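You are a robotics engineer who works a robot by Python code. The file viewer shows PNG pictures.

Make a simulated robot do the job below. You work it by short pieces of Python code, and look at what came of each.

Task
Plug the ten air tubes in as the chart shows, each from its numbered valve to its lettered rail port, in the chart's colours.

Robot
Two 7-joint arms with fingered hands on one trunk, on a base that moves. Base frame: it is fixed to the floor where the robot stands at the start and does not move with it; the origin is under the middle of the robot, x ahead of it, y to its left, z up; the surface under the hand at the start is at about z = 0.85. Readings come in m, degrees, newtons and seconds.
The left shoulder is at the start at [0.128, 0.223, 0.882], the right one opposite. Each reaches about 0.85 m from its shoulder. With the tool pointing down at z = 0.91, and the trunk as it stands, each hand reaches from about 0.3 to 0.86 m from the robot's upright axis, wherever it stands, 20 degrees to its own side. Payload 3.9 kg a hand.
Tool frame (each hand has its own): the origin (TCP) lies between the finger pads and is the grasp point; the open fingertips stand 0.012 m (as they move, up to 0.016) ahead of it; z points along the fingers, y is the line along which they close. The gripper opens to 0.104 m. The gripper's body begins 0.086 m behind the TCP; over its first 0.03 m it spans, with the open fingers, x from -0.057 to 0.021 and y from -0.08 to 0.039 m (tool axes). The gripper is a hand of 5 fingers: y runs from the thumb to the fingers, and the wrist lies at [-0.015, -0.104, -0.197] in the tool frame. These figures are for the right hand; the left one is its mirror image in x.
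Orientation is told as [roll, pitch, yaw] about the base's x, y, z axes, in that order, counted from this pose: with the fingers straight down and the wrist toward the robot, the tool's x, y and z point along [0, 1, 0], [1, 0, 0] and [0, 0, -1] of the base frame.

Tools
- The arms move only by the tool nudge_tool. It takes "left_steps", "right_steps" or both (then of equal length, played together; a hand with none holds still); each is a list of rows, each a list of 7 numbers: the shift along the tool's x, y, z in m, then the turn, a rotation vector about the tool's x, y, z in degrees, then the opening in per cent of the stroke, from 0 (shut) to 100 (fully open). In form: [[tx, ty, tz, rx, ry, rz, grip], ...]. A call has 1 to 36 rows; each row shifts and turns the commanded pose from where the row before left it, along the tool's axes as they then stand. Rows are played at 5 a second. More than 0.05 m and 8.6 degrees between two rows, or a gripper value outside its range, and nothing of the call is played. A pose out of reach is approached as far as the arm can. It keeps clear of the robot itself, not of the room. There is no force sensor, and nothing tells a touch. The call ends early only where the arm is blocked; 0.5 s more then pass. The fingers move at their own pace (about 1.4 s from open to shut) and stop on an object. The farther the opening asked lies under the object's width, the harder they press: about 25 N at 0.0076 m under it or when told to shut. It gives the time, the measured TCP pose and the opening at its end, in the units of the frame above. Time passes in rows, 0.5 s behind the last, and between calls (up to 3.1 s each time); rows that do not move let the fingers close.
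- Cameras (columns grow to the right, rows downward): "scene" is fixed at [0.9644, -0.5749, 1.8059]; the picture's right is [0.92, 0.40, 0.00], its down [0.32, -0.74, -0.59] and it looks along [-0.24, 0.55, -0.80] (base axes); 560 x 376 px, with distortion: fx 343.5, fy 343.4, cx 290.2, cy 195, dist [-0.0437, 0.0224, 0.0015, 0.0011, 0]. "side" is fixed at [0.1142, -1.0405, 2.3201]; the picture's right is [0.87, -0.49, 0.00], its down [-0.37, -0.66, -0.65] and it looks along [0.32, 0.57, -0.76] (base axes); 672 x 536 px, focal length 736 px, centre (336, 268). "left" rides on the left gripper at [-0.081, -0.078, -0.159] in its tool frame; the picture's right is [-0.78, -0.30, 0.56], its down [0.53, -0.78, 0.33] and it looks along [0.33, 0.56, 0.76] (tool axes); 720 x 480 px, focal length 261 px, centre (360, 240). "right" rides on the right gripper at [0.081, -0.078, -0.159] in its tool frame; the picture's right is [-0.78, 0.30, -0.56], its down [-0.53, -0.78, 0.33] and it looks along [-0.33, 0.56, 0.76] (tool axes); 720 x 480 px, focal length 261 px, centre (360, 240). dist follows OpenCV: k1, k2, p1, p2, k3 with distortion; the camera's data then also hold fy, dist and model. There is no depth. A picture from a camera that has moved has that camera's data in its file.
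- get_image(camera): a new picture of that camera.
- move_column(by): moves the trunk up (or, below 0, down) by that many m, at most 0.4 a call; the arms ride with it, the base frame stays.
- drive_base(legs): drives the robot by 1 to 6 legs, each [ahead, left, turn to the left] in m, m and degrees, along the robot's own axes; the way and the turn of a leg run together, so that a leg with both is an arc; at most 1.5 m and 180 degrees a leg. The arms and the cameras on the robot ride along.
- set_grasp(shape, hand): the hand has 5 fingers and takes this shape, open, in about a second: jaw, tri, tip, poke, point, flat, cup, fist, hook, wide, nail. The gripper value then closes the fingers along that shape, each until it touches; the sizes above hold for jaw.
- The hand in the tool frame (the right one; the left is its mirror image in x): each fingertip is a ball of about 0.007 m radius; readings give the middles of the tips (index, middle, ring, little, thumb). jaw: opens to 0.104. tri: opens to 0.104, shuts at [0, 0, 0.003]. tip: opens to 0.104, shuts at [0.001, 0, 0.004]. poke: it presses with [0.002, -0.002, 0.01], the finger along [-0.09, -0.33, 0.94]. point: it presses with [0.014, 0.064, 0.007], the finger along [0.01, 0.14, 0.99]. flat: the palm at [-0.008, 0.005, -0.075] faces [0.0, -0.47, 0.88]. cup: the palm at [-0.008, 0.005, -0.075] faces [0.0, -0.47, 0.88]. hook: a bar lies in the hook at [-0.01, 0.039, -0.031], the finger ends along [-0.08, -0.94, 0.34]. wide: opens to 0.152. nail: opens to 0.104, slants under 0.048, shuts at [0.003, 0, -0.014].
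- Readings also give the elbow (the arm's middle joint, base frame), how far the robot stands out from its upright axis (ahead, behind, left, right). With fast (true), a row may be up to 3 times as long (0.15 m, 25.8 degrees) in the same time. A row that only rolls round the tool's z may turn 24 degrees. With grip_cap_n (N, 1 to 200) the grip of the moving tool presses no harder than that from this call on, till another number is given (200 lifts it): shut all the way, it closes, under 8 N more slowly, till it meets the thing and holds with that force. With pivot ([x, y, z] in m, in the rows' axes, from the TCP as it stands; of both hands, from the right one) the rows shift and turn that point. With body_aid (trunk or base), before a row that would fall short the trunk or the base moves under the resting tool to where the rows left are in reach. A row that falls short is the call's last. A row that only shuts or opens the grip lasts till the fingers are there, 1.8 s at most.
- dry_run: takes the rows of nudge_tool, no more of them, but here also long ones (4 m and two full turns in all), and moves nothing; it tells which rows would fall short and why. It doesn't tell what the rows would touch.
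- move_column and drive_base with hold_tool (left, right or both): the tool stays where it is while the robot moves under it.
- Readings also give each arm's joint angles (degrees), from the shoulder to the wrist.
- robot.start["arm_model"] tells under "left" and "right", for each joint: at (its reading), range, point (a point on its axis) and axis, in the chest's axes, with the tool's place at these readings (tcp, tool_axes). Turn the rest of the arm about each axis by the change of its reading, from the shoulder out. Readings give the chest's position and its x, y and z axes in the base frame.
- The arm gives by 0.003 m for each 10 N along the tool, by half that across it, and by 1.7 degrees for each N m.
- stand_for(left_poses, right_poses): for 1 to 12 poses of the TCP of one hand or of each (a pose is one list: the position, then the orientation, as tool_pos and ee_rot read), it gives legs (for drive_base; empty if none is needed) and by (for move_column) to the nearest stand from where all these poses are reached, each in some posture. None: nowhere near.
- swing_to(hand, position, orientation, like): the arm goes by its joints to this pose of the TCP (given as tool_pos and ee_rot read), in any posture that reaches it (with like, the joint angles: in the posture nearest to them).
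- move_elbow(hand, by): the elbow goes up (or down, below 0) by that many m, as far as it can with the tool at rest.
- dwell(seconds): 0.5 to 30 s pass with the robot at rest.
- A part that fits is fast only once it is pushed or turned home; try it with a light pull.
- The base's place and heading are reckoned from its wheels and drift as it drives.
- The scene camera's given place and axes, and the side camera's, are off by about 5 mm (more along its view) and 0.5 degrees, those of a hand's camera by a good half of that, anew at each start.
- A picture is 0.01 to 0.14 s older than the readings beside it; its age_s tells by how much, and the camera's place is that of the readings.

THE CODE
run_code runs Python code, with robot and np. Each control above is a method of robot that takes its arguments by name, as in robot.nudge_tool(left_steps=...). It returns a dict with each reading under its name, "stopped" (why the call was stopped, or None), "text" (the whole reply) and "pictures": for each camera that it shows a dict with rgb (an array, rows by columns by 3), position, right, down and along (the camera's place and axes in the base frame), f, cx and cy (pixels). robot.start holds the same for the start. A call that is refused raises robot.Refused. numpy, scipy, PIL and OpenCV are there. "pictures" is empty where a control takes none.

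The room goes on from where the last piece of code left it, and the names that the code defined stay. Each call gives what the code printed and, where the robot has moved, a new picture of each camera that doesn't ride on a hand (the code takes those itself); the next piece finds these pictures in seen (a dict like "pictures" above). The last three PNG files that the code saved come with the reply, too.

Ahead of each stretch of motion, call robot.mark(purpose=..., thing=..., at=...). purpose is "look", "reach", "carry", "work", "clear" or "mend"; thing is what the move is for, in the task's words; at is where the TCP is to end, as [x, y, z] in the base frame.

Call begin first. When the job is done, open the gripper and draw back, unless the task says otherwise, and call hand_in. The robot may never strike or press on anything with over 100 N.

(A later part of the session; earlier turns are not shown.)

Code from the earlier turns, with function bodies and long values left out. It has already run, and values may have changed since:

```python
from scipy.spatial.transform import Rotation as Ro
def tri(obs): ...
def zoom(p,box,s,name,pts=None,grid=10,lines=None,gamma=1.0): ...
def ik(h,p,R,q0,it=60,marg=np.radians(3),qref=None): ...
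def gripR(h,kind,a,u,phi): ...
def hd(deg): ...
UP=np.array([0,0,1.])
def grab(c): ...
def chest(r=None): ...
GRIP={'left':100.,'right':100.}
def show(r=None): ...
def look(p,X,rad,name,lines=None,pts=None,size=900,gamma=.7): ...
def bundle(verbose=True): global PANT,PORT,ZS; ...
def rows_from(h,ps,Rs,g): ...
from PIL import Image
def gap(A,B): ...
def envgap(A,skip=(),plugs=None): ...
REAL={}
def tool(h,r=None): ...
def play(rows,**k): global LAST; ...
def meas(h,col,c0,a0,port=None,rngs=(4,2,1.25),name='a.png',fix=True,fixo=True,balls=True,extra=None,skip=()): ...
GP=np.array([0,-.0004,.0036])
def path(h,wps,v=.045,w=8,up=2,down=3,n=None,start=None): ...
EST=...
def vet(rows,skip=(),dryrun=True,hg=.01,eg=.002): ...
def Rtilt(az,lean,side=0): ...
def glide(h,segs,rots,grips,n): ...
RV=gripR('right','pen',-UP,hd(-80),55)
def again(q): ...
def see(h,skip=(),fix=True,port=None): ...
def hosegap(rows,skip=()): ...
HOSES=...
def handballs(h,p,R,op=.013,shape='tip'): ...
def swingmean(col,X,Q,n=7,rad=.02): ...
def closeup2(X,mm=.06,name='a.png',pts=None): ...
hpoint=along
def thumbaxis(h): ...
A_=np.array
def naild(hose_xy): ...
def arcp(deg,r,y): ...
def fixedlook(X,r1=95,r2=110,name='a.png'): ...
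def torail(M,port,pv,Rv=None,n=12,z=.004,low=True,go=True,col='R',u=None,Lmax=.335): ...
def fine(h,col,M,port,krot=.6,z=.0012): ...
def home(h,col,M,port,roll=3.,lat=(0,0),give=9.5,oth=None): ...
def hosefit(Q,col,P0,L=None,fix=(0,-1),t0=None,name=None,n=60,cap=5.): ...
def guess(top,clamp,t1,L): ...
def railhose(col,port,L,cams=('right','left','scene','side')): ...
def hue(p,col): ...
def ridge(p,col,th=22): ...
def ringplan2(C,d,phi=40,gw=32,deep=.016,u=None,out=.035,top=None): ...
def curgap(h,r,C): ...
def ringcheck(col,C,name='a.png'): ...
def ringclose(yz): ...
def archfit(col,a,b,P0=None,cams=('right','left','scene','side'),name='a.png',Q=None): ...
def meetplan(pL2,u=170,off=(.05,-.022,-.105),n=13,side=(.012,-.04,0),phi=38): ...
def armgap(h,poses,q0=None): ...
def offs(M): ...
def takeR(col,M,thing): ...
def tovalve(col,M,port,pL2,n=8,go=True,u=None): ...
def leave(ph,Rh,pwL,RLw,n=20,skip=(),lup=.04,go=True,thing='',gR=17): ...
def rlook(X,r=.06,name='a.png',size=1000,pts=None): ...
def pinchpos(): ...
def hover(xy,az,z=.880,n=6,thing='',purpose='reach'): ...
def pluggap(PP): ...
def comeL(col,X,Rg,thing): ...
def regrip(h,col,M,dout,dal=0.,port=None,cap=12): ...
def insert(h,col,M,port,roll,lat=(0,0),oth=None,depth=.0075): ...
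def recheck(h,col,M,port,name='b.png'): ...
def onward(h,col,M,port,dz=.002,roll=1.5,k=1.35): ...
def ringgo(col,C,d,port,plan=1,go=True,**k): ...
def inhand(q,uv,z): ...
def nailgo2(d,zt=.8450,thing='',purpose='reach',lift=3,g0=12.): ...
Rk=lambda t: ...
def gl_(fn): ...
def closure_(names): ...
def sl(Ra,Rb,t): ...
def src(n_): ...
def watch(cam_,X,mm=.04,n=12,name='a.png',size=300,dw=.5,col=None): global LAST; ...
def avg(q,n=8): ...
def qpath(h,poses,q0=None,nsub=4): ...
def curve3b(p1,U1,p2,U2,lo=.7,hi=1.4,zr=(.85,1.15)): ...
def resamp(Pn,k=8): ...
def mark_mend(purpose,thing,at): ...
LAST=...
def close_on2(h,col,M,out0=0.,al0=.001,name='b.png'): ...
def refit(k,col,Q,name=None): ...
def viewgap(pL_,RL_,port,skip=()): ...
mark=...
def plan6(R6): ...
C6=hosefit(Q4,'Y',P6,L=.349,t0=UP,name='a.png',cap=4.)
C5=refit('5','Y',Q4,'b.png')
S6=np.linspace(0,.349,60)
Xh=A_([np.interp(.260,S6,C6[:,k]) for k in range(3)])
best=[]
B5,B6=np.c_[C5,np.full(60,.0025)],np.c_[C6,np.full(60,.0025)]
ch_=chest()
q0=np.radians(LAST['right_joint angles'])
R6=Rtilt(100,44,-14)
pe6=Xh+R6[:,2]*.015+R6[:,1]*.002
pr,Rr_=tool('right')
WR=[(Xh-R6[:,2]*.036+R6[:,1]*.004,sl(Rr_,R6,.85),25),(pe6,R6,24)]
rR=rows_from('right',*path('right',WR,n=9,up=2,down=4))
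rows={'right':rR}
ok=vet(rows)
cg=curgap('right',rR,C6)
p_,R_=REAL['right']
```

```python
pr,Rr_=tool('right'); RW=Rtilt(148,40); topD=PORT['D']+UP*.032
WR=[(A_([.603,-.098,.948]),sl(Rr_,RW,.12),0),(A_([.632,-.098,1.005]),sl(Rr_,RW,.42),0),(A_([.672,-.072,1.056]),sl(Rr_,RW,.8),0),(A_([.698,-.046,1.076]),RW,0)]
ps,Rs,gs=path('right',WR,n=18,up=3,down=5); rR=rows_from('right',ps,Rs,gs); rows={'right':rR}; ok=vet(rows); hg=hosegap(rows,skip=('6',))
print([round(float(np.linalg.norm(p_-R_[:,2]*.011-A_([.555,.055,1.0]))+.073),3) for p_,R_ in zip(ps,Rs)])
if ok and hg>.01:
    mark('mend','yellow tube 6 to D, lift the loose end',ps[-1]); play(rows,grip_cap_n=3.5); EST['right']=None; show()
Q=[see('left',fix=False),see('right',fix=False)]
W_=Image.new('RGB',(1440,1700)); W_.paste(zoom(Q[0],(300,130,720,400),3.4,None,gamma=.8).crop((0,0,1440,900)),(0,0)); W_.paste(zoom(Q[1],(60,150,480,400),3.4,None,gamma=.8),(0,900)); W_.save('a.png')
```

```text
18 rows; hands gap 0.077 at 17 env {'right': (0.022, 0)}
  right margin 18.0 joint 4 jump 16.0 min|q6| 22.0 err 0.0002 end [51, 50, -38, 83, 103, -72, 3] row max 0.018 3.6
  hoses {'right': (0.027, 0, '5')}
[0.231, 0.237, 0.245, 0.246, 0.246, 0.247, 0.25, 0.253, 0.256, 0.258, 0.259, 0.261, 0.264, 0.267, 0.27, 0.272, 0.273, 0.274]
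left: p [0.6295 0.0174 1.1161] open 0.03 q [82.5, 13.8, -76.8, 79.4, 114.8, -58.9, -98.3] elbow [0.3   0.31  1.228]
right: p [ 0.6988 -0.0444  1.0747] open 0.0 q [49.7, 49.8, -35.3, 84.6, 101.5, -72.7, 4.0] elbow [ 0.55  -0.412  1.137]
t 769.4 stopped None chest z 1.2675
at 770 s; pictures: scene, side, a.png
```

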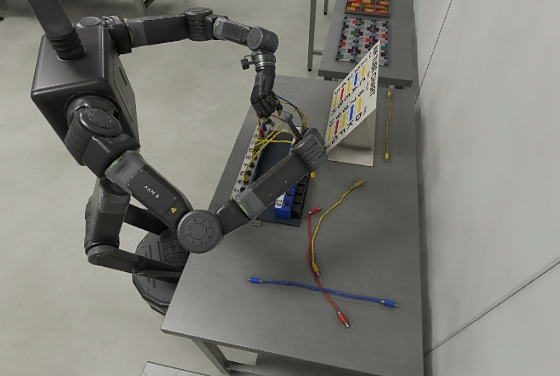

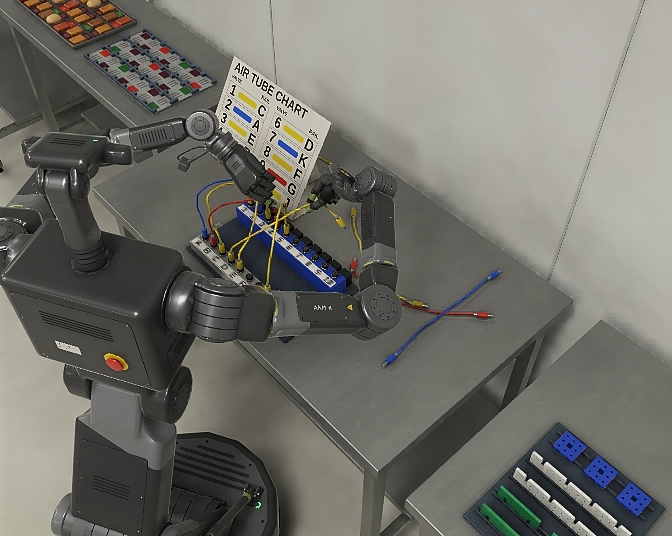

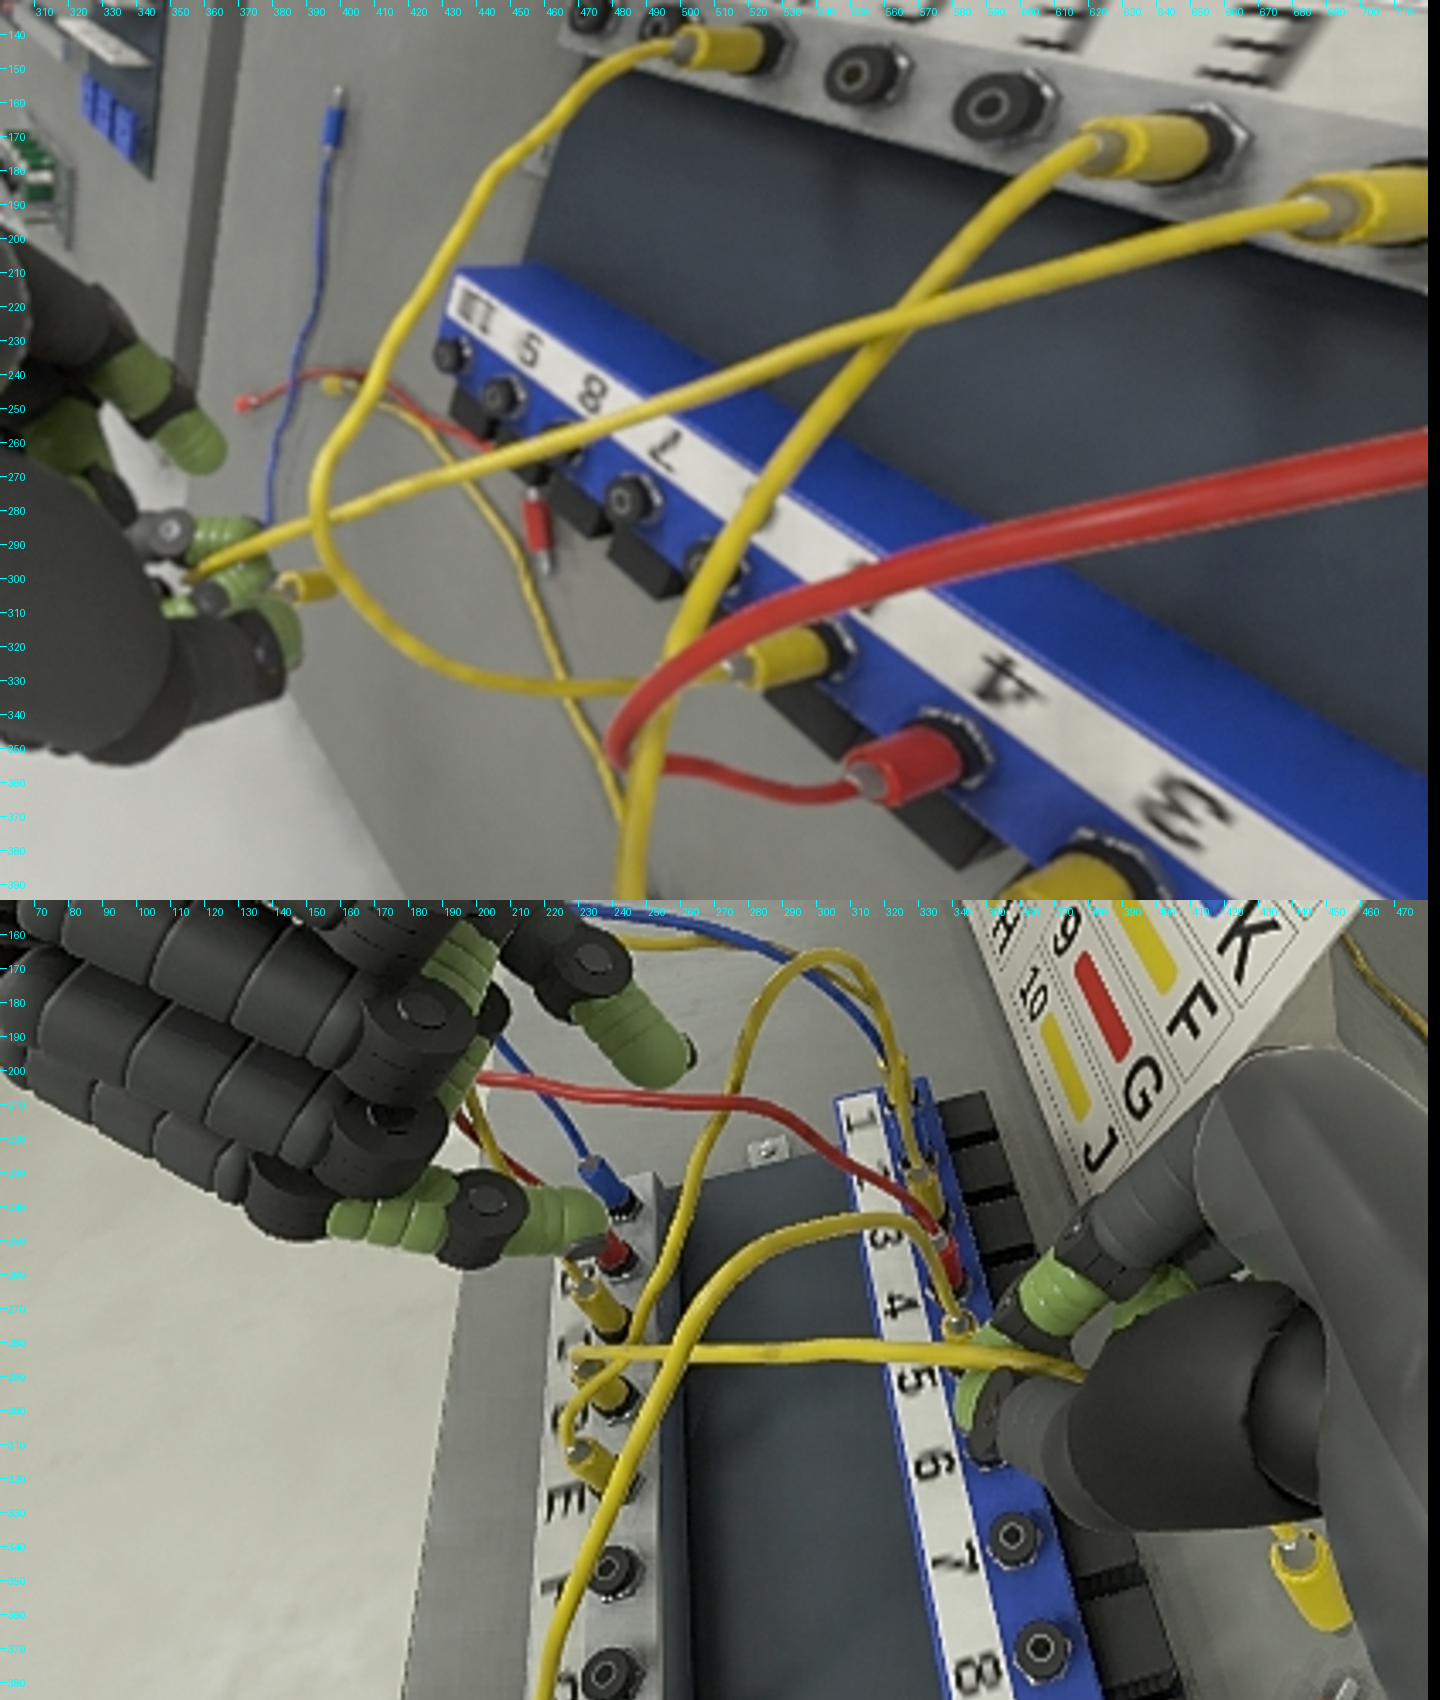

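```python
Q4=[see('right',fix=False),see('left',fix=True),avg(grab('scene'),3),avg(grab('side'),3)]; pR_,RR=REAL['right']; V6=pR_-RR[:,2]*.016
P6,l6=resamp([topD,topD+[.004,-.003,.02],topD*.7+V6*.3+[-.008,.004,.012],topD*.35+V6*.65+[0,0,.008],V6],7); print(l6)
C=hosefit(Q4,'Y',P6,L=.265,t0=UP,name='a.png',cap=4.); C5=refit('5','Y',Q4,'b.png'); HOSES['5']=C5; HOSES['3']=refit('3','Y',Q4); del HOSES['6']
print(np.c_[np.linspace(0,1,60),C,C5][::3].round(3)); Xp,res=tri([(Q4[1],A_([391,302.])),(Q4[0],A_([445,351.]))]); print(Xp,res,V6)
```

```text
0.2704026594132053
length 0.269 seen [57, 60, 52, 57]
length 0.35 seen [60, 60, 40, 60]
length 0.35 seen [60, 56, 44, 28]
[[ 0.     0.537  0.082  0.934  0.537 -0.07   0.934]
 [ 0.051  0.54   0.079  0.946  0.54  -0.069  0.951]
 [ 0.102  0.546  0.073  0.955  0.546 -0.065  0.967]
 [ 0.153  0.555  0.065  0.963  0.555 -0.06   0.982]
 [ 0.203  0.563  0.058  0.97   0.565 -0.054  0.996]
 [ 0.254  0.572  0.051  0.979  0.574 -0.047  1.009]
 [ 0.305  0.58   0.044  0.987  0.584 -0.041  1.021]
 [ 0.356  0.589  0.038  0.995  0.593 -0.033  1.035]
 [ 0.407  0.598  0.031  1.002  0.602 -0.026  1.049]
 [ 0.458  0.607  0.024  1.01   0.613 -0.018  1.061]
 [ 0.508  0.617  0.017  1.017  0.625 -0.011  1.07 ]
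 [ 0.559  0.625  0.01   1.025  0.64  -0.002  1.074]
 [ 0.61   0.634  0.003  1.034  0.656  0.006  1.073]
 [ 0.661  0.643 -0.004  1.042  0.669  0.014  1.067]
 [ 0.712  0.651 -0.01   1.05   0.678  0.022  1.055]
 [ 0.763  0.661 -0.017  1.058  0.684  0.028  1.04 ]
 [ 0.814  0.67  -0.024  1.066  0.687  0.034  1.022]
 [ 0.864  0.68  -0.031  1.072  0.689  0.038  1.004]
 [ 0.915  0.69  -0.038  1.078  0.691  0.041  0.986]
 [ 0.966  0.7   -0.046  1.084  0.692  0.043  0.968]]
[ 0.7615 -0.0899  1.0119] [ 0.3181 -1.7949  0.6157 -0.8829] [ 0.7072 -0.051   1.0873]
at 772 s; pictures: a.png, b.png
```

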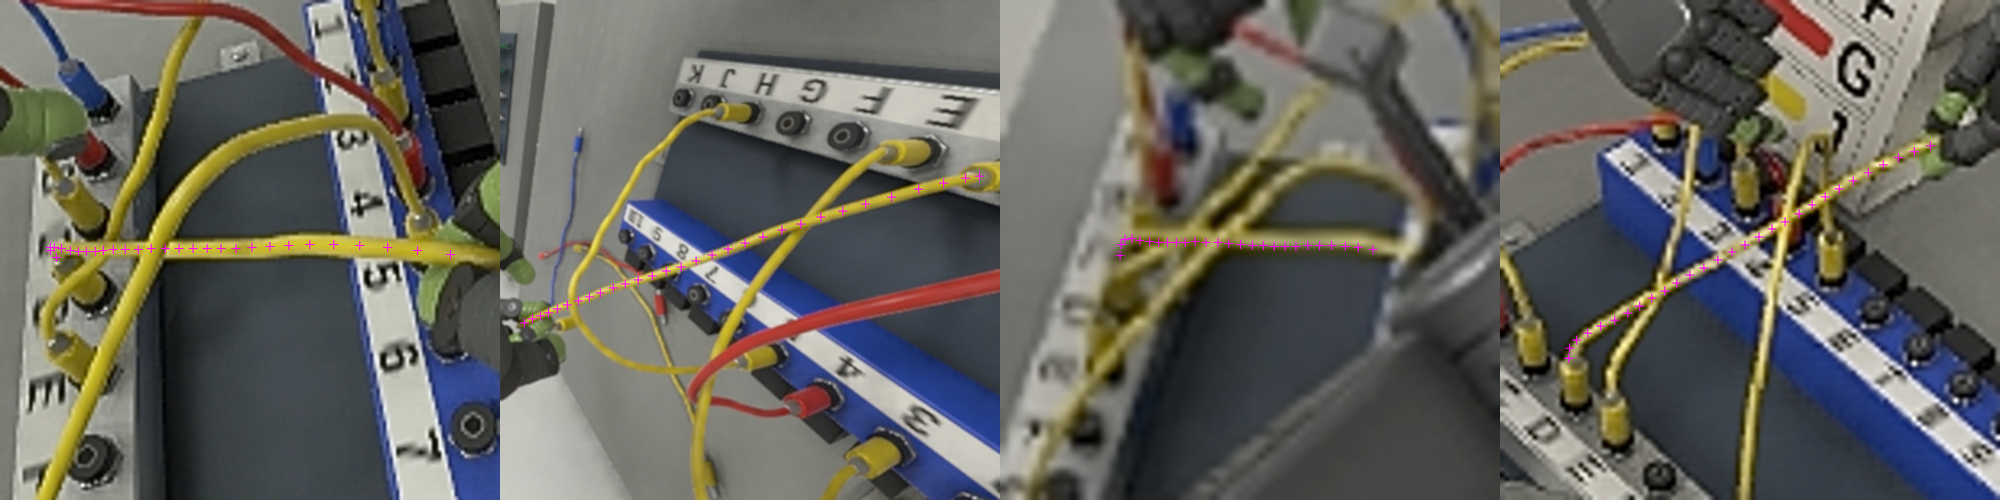

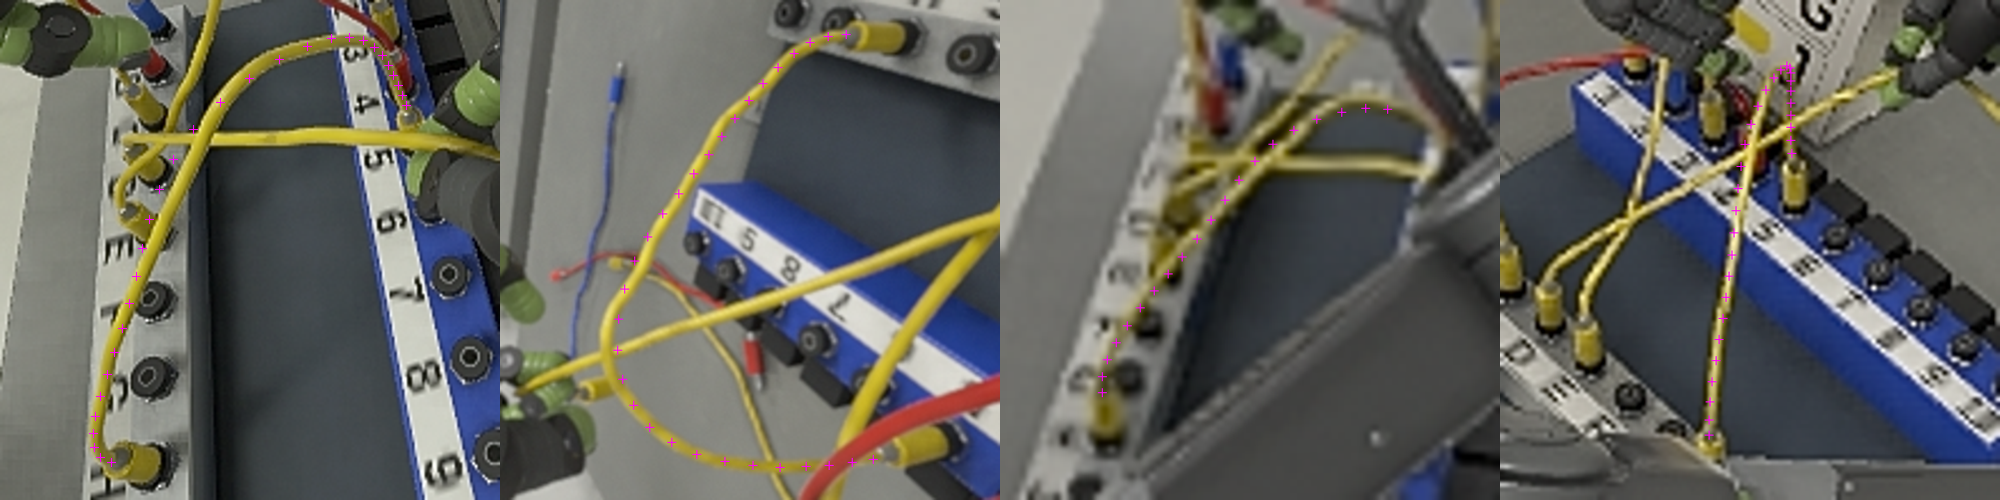

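```python
BR=handballs('right',pR_,RR,.0); B5=np.c_[C5,np.full(60,.0025)]; BRo=handballs('right',pR_,RR,.093)
Rv6=RV; pv6=PORT['6']+UP*.014-RV@GP; BV=[handballs('right',pv6+UP*dz,R_) for dz in(0,.02) for R_ in(Rv6,Ro.from_rotvec(thumbaxis('right')*np.radians(5)).as_matrix()@Rv6)]
for d_ in (.046,.052):
  Xh,t_=hpoint(C,d_)
  for u_ in (143,155):
    for ph_ in (30,38):
      R_=gripR('left','rev',-UP,hd(u_),ph_); pe_=Xh+R_[:,2]*.015; B_=handballs('left',pe_,R_,.027); Bc=handballs('left',pe_,R_,0)
      B2=handballs('left',A_([.664,-.008,1.068]),R_,0)
      print(d_,u_,ph_,pe_.round(3),'R',round(gap(B_,BR),3),'Ropen',round(gap(Bc,BRo),3),'arch5',round(gap(B_,B5),3),'| at valve: R',round(min(gap(B2,b) for b in BV),3),'arch5',round(gap(B2,B5),3))
```

```text
0.046 143 30 [ 0.679 -0.031  1.055] R 0.015 Ropen 0.03 arch5 0.011 | at valve: R 0.038 arch5 -0.002
0.046 143 38 [ 0.681 -0.032  1.056] R 0.013 Ropen 0.032 arch5 0.009 | at valve: R 0.04 arch5 -0.003
0.046 155 30 [ 0.68  -0.029  1.055] R 0.011 Ropen 0.027 arch5 0.006 | at valve: R 0.037 arch5 -0.003
0.046 155 38 [ 0.682 -0.03   1.056] R 0.011 Ropen 0.027 arch5 0.004 | at valve: R 0.039 arch5 -0.004
0.052 143 30 [ 0.675 -0.028  1.052] R 0.019 Ropen 0.031 arch5 0.005 | at valve: R 0.038 arch5 -0.002
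0.052 143 38 [ 0.677 -0.029  1.053] R 0.018 Ropen 0.034 arch5 0.003 | at valve: R 0.04 arch5 -0.003
0.052 155 30 [ 0.676 -0.026  1.052] R 0.014 Ropen 0.03 arch5 0.001 | at valve: R 0.037 arch5 -0.003
0.052 155 38 [ 0.678 -0.027  1.053] R 0.016 Ropen 0.032 arch5 -0.002 | at valve: R 0.039 arch5 -0.004
at 772 s; pictures: none, as the robot has not moved
```

```python
Xh,t_=hpoint(C,.047); Rr6=gripR('left','rev',-UP,hd(143),30); peL=Xh+Rr6[:,2]*.015; pL,RL=tool('left')
WL=[(peL-Rr6[:,2]*.05+hd(-37)*.003,sl(RL,Rr6,.9),26),(peL,Rr6,26)]
rL=rows_from('left',*path('left',WL,n=9,up=2,down=4)); rows={'left':rL}; ok=vet(rows); hg=hosegap(rows); cg=curgap('left',rL,C); print(cg)
if ok and hg>.004 and min(cg)>.002:
    mark('mend','yellow tube 6 to D, hose for the hand-over',peL); play(rows); yz=ringcheck('Y',C,'b.png')
```

```text
9 rows; hands gap 0.011 at 6 env {'left': (0.102, 8)}
  left margin 7.0 joint 2 jump 10.0 min|q6| 59.0 err 0.0002 end [83, -16, -78, 27, 121, -83, -127] row max 0.017 4.0
  hoses {'left': (0.01, 8, '5')}
[0.056, 0.051, 0.043, 0.035, 0.026, 0.014, 0.01, 0.012, 0.01]
hose at y,z [  0.4 -15.6] shift 0 0 err 6.05
at 775 s; pictures: scene, side, b.png
```

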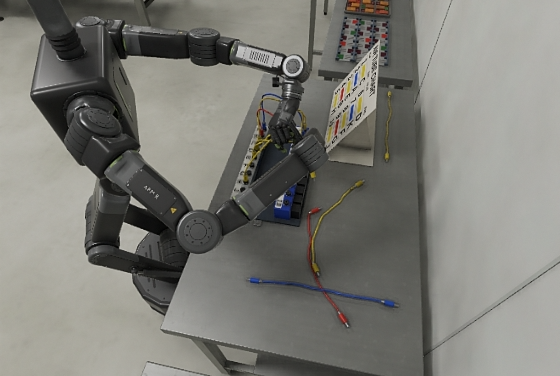

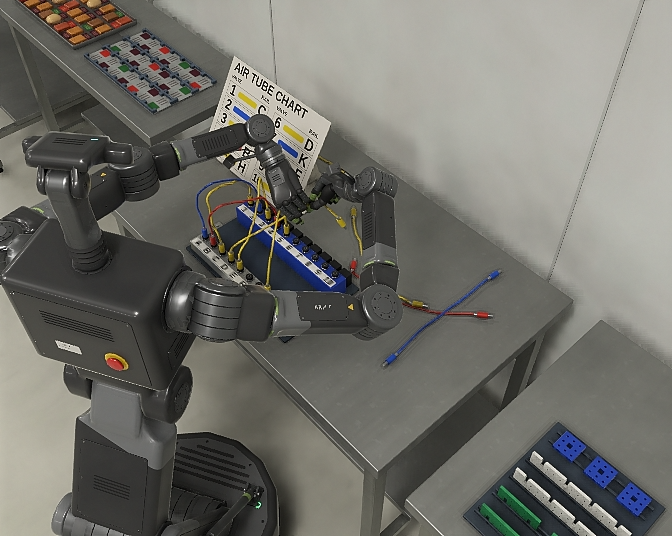

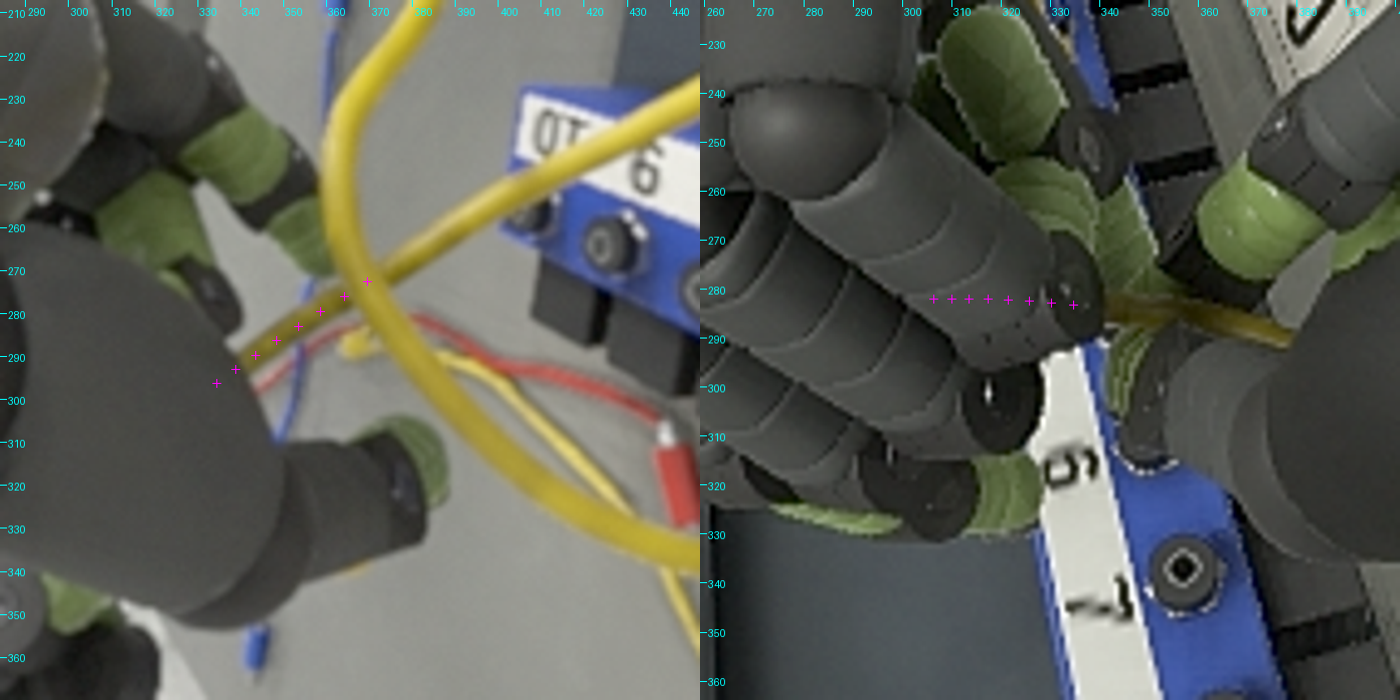

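```python
Q=ringclose(np.array([.001,-.0125]))
```

```text
0.0003 [[-0.0021, 0.0044, 0.0043], [0.0001, -0.0051, 0.0034]]
at 778 s; pictures: scene, side, a.png
```

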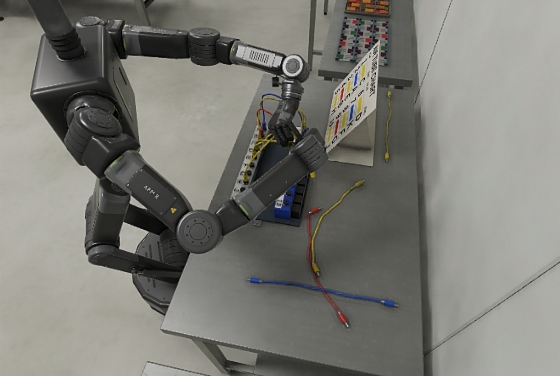

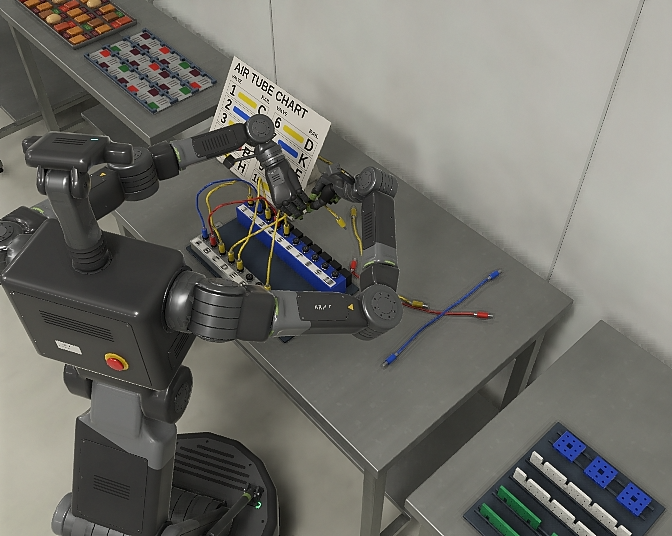

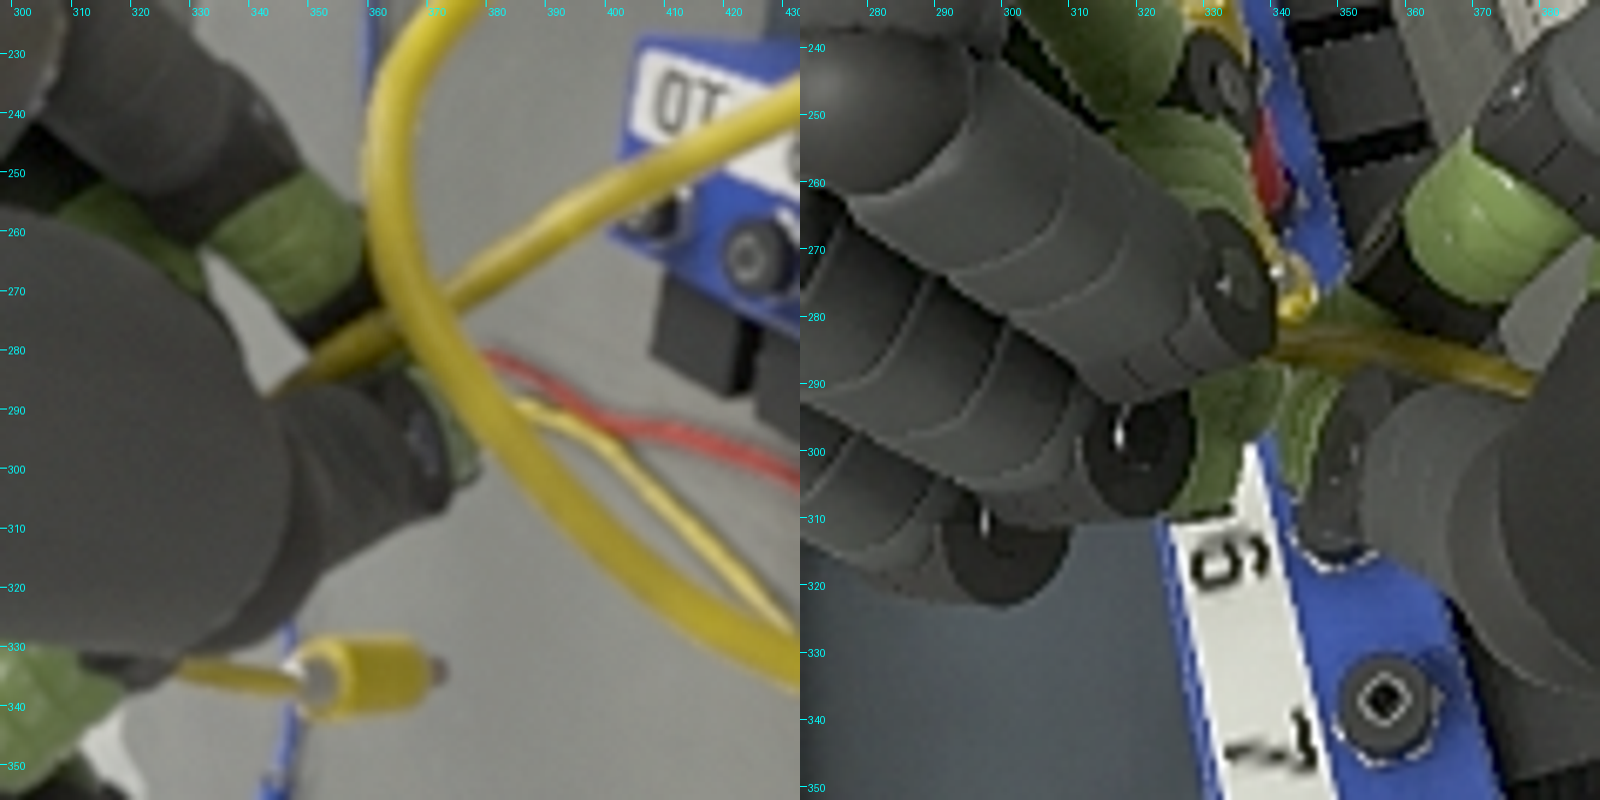

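```python
pL,RL=tool('left'); pr,Rr_=tool('right'); pL2=A_([.671,-.020,1.072]); RL2=gripR('left','rev',-UP,hd(150),35)
XP=pL2+A_([.048,-.030,-.115]); pw=XP-RV@GP-RV[:,2]*.058; n=16
g0=GRIP['right']; GRIP['right']=40
WR=[(pr-Rr_[:,2]*.03+A_([.006,-.012,0]),Rr_,42),(A_([.745,-.115,1.065]),sl(Rr_,RV,.45),42),(pw,RV,42)]
rR=[[0,0,0,0,0,0,40.]]+rows_from('right',*path('right',WR,n=n,up=3,down=4)); GRIP['right']=g0
rL=glide('left',[(pL2-pL,4,9,4.5)],[(RL2,4,9,4.5)],[(n+1,0)],n+1); rows={'left':rL,'right':rR}; print(vet(rows),hosegap(rows),XP,pw)
leg=A_([pL2+(XP-pL2)*t_+UP*.035*np.sin(np.pi*t_)+hd(-32)*.022*np.sin(np.pi*t_) for t_ in np.linspace(0,1.15,17)]); print(curgap('right',rR,leg))
```

```text
17 rows; hands gap 0.012 at 0 env {'left': (0.106, 0), 'right': (0.058, 16)}
  left margin 7.0 joint 2 jump 5.0 min|q6| 69.0 err 0.0002 end [82, -3, -80, 52, 121, -69, -115] row max 0.005 1.8
  right margin 38.0 joint 6 jump 10.0 min|q6| 20.0 err 0.0001 end [16, 67, -32, 104, 71, -20, 60] row max 0.017 4.4
  hoses {'left': (0.008, 10, '5'), 'right': (0.045, 0, '5')}
True 0.008 [ 0.719 -0.05   0.957] [ 0.7282 -0.0996  0.9923]
[0.012, 0.014, 0.024, 0.035, 0.042, 0.049, 0.056, 0.061, 0.062, 0.062, 0.061, 0.059, 0.056, 0.052, 0.048, 0.046, 0.044]
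at 778 s; pictures: scene, side
```

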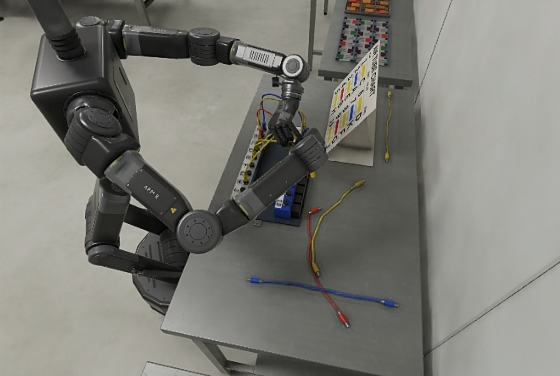

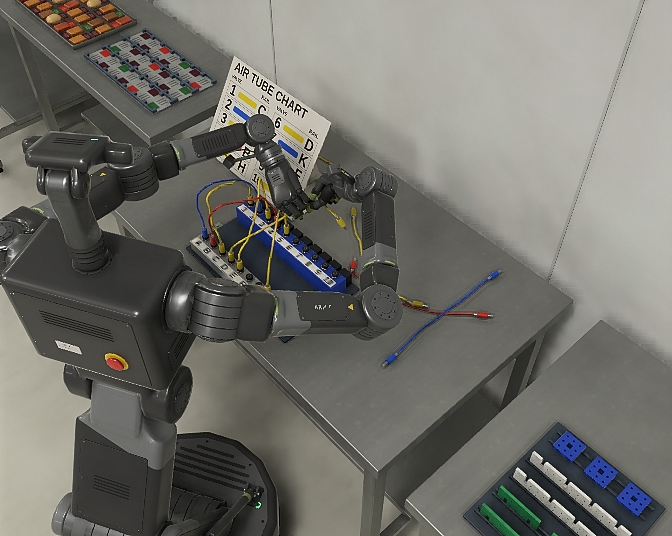

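```python
mark('mend','yellow tube 6 to D, hose handed to the left hand',tool('right')[0]); play({'right':[[0,0,0,0,0,0,40.]]})
Q=[see('left',fix=False),see('right',fix=False)]
W_=Image.new('RGB',(1600,800)); W_.paste(zoom(Q[0],(270,220,470,420),4,None,gamma=.8),(0,0)); W_.paste(zoom(Q[1],(270,210,470,410),4,None,gamma=.8),(800,0)); W_.save('a.png')
```

```text
at 781 s; pictures: scene, side, a.png
```

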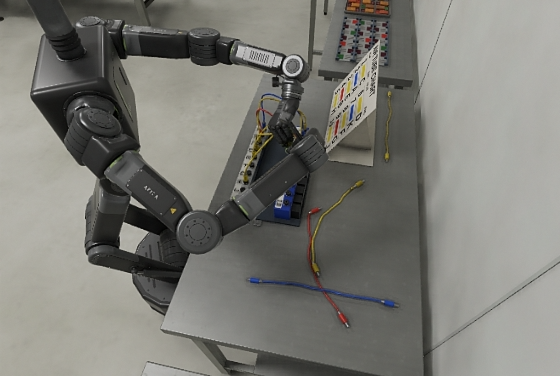

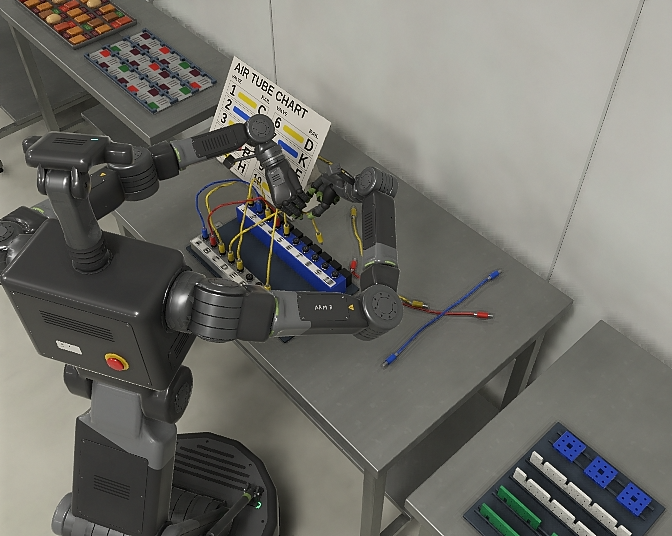

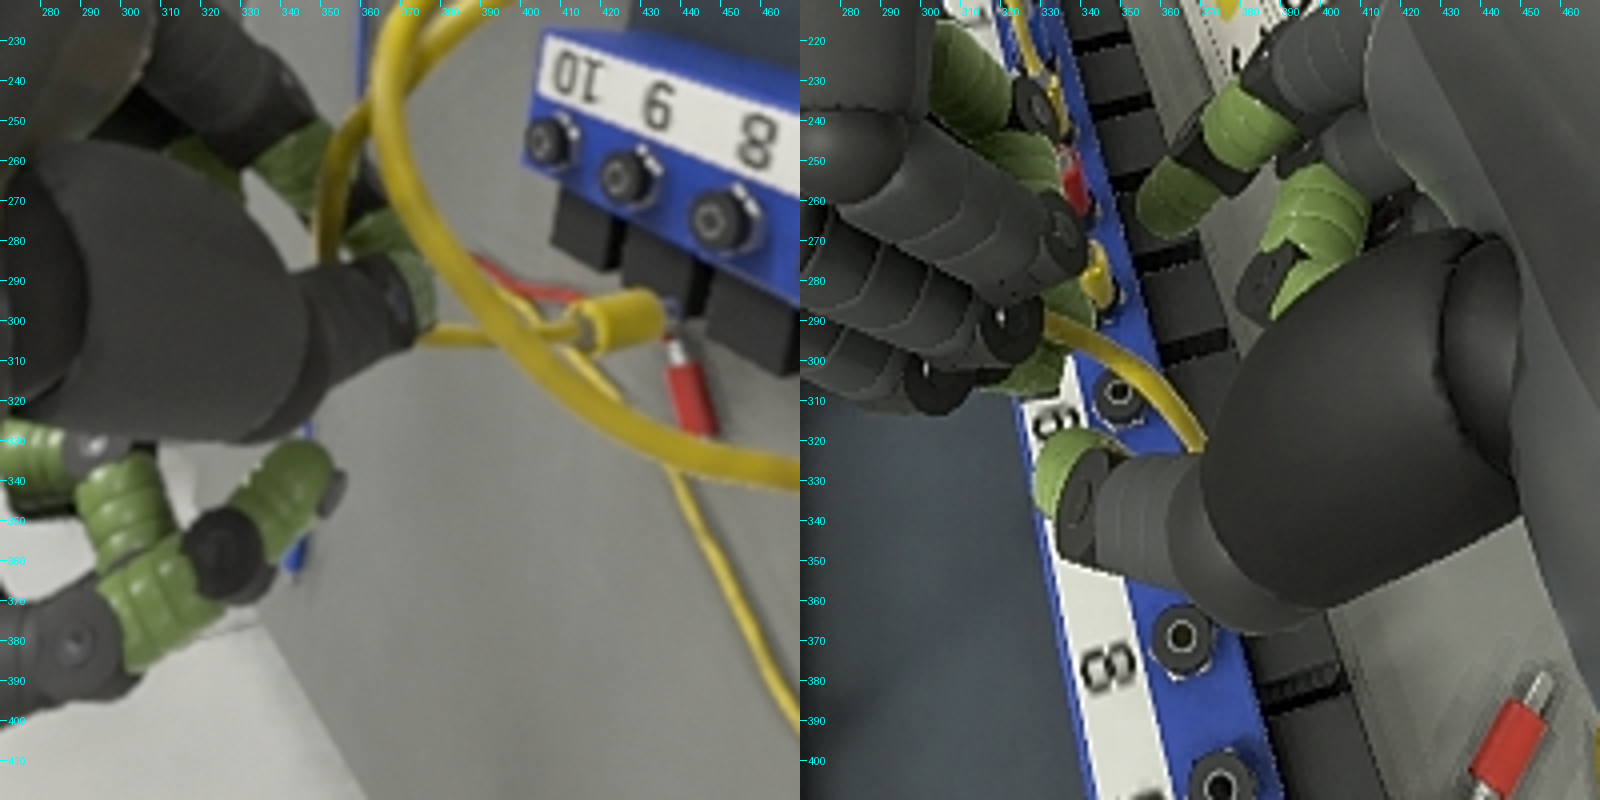

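```python
Q=[see('left',fix=True),grab('side')]
X,res=tri([(Q[0],A_([424,300.])),(Q[1],A_([319,237.]))]); X,r=swingmean('Y',X,Q,rad=.02,n=5); print(X-tool('left')[0],tool('left')[0])
W_=Image.new('RGB',(1700,900)); W_.paste(zoom(again(Q[0]),(300,80,720,380),2.5,None,gamma=.8),(0,0)); W_.paste(look(Q[1],A_([.66,0,1.0]),55,None,size=650).resize((650,650)),(1050,0)); W_.save('a.png')
```

```text
rest [ 0.7167 -0.0586  0.9601] res [-0.   0.1 -0.1  0.2] swing mm [[0.1, 0.0], [0.0, 0.0]] [5, 5]
[ 0.0368 -0.0276 -0.095 ] [ 0.6799 -0.0309  1.0551]
at 783 s; pictures: a.png
```

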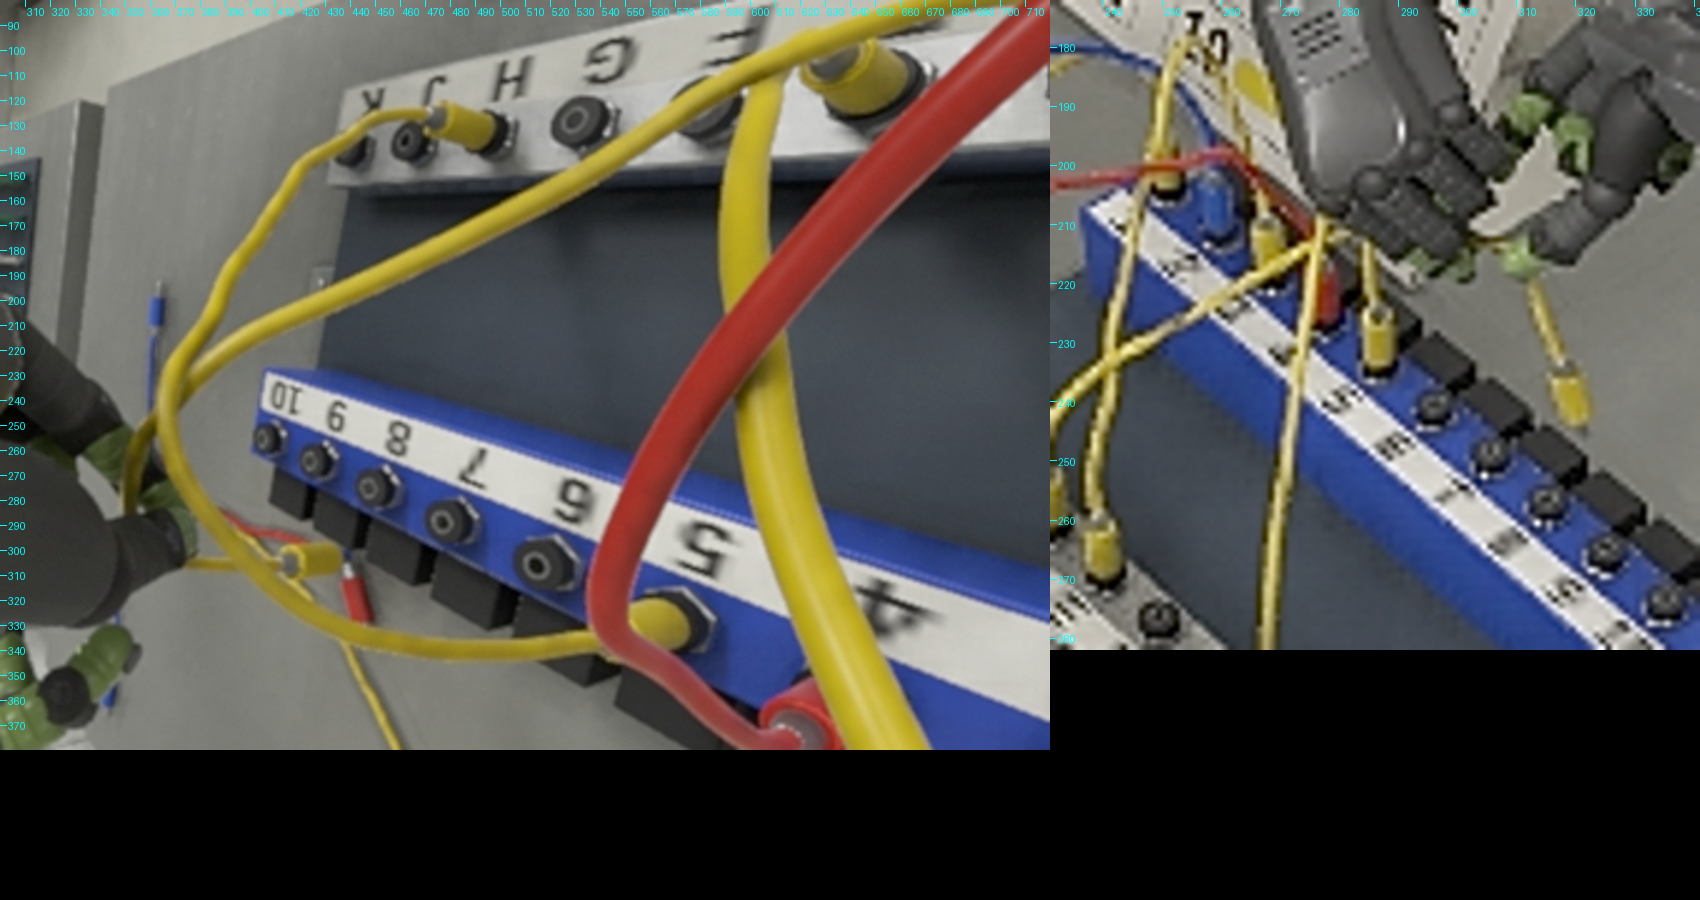

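```python
pL,RL=tool('left'); pr,Rr_=tool('right'); XP=X.copy(); RV2=gripR('right','pen',-UP,hd(-84),53); pw=XP-RV2@GP-RV2[:,2]*.052; n=15
WR=[(pr-Rr_[:,2]*.03+A_([.006,-.012,0]),Rr_,42),(A_([.742,-.118,1.06]),sl(Rr_,RV2,.5),42),(pw,RV2,42)]
rR=rows_from('right',*path('right',WR,n=n,up=3,down=4)); rows={'right':rR}; ok=vet(rows); hg=hosegap(rows)
leg=A_([pL+(XP-pL)*t_+UP*.025*np.sin(np.pi*t_)+hd(-37)*.018*np.sin(np.pi*t_) for t_ in np.linspace(0,1.15,17)]); cg=curgap('right',rR,leg); print(cg)
if ok and hg>.01 and min(cg)>.005:
    mark('mend','yellow tube, plug for valve 6 again',pw); play(rows); EST['right']=None; show()
    Q=[see('left',fix=True),see('right',fix=True)]; M=meas('right','Y',XP,A_([.05,-.03,-1.]),rngs=(6,3,2,1.25),name='a.png')
```

```text
15 rows; hands gap 0.017 at 0 env {'right': (0.059, 14)}
  right margin 35.0 joint 4 jump 16.0 min|q6| 23.0 err 0.0002 end [12, 66, -27, 109, 52, -24, 78] row max 0.018 5.1
  hoses {'right': (0.052, 0, '5')}
[0.029, 0.04, 0.05, 0.054, 0.058, 0.061, 0.063, 0.063, 0.062, 0.059, 0.053, 0.048, 0.043, 0.041, 0.039]
left: p [ 0.6779 -0.0331  1.0547] open 0.0003 q [83.6, -14.6, -80.3, 30.9, 122.7, -81.8, -125.5] elbow [0.37  0.166 1.236]
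right: p [ 0.7222 -0.1031  0.992 ] open 0.0426 q [11.0, 66.3, -26.0, 109.7, 51.6, -24.9, 78.4] elbow [ 0.457 -0.523  1.135]
t 786.0 stopped None chest z 1.2685
fit [ 0.7161 -0.0581  0.9633] [ 0.11  -0.163 -0.98 ] [[71, 20, 15], [41, 6, 13]] [[0.0, -0.1, -0.06], [0.03, 0.39, -0.01]]
right in hand: c [ 3.9 -1.2 53.5] a [-0.887  0.087  0.454] phi 62.9 | outward 46.3 along 19.1
cams [(12, [2.9, 0.5, 1.0]), (16, [1.5, -0.6, 0.9])] open 0.0426
at 786 s; pictures: scene, side, a.png
```

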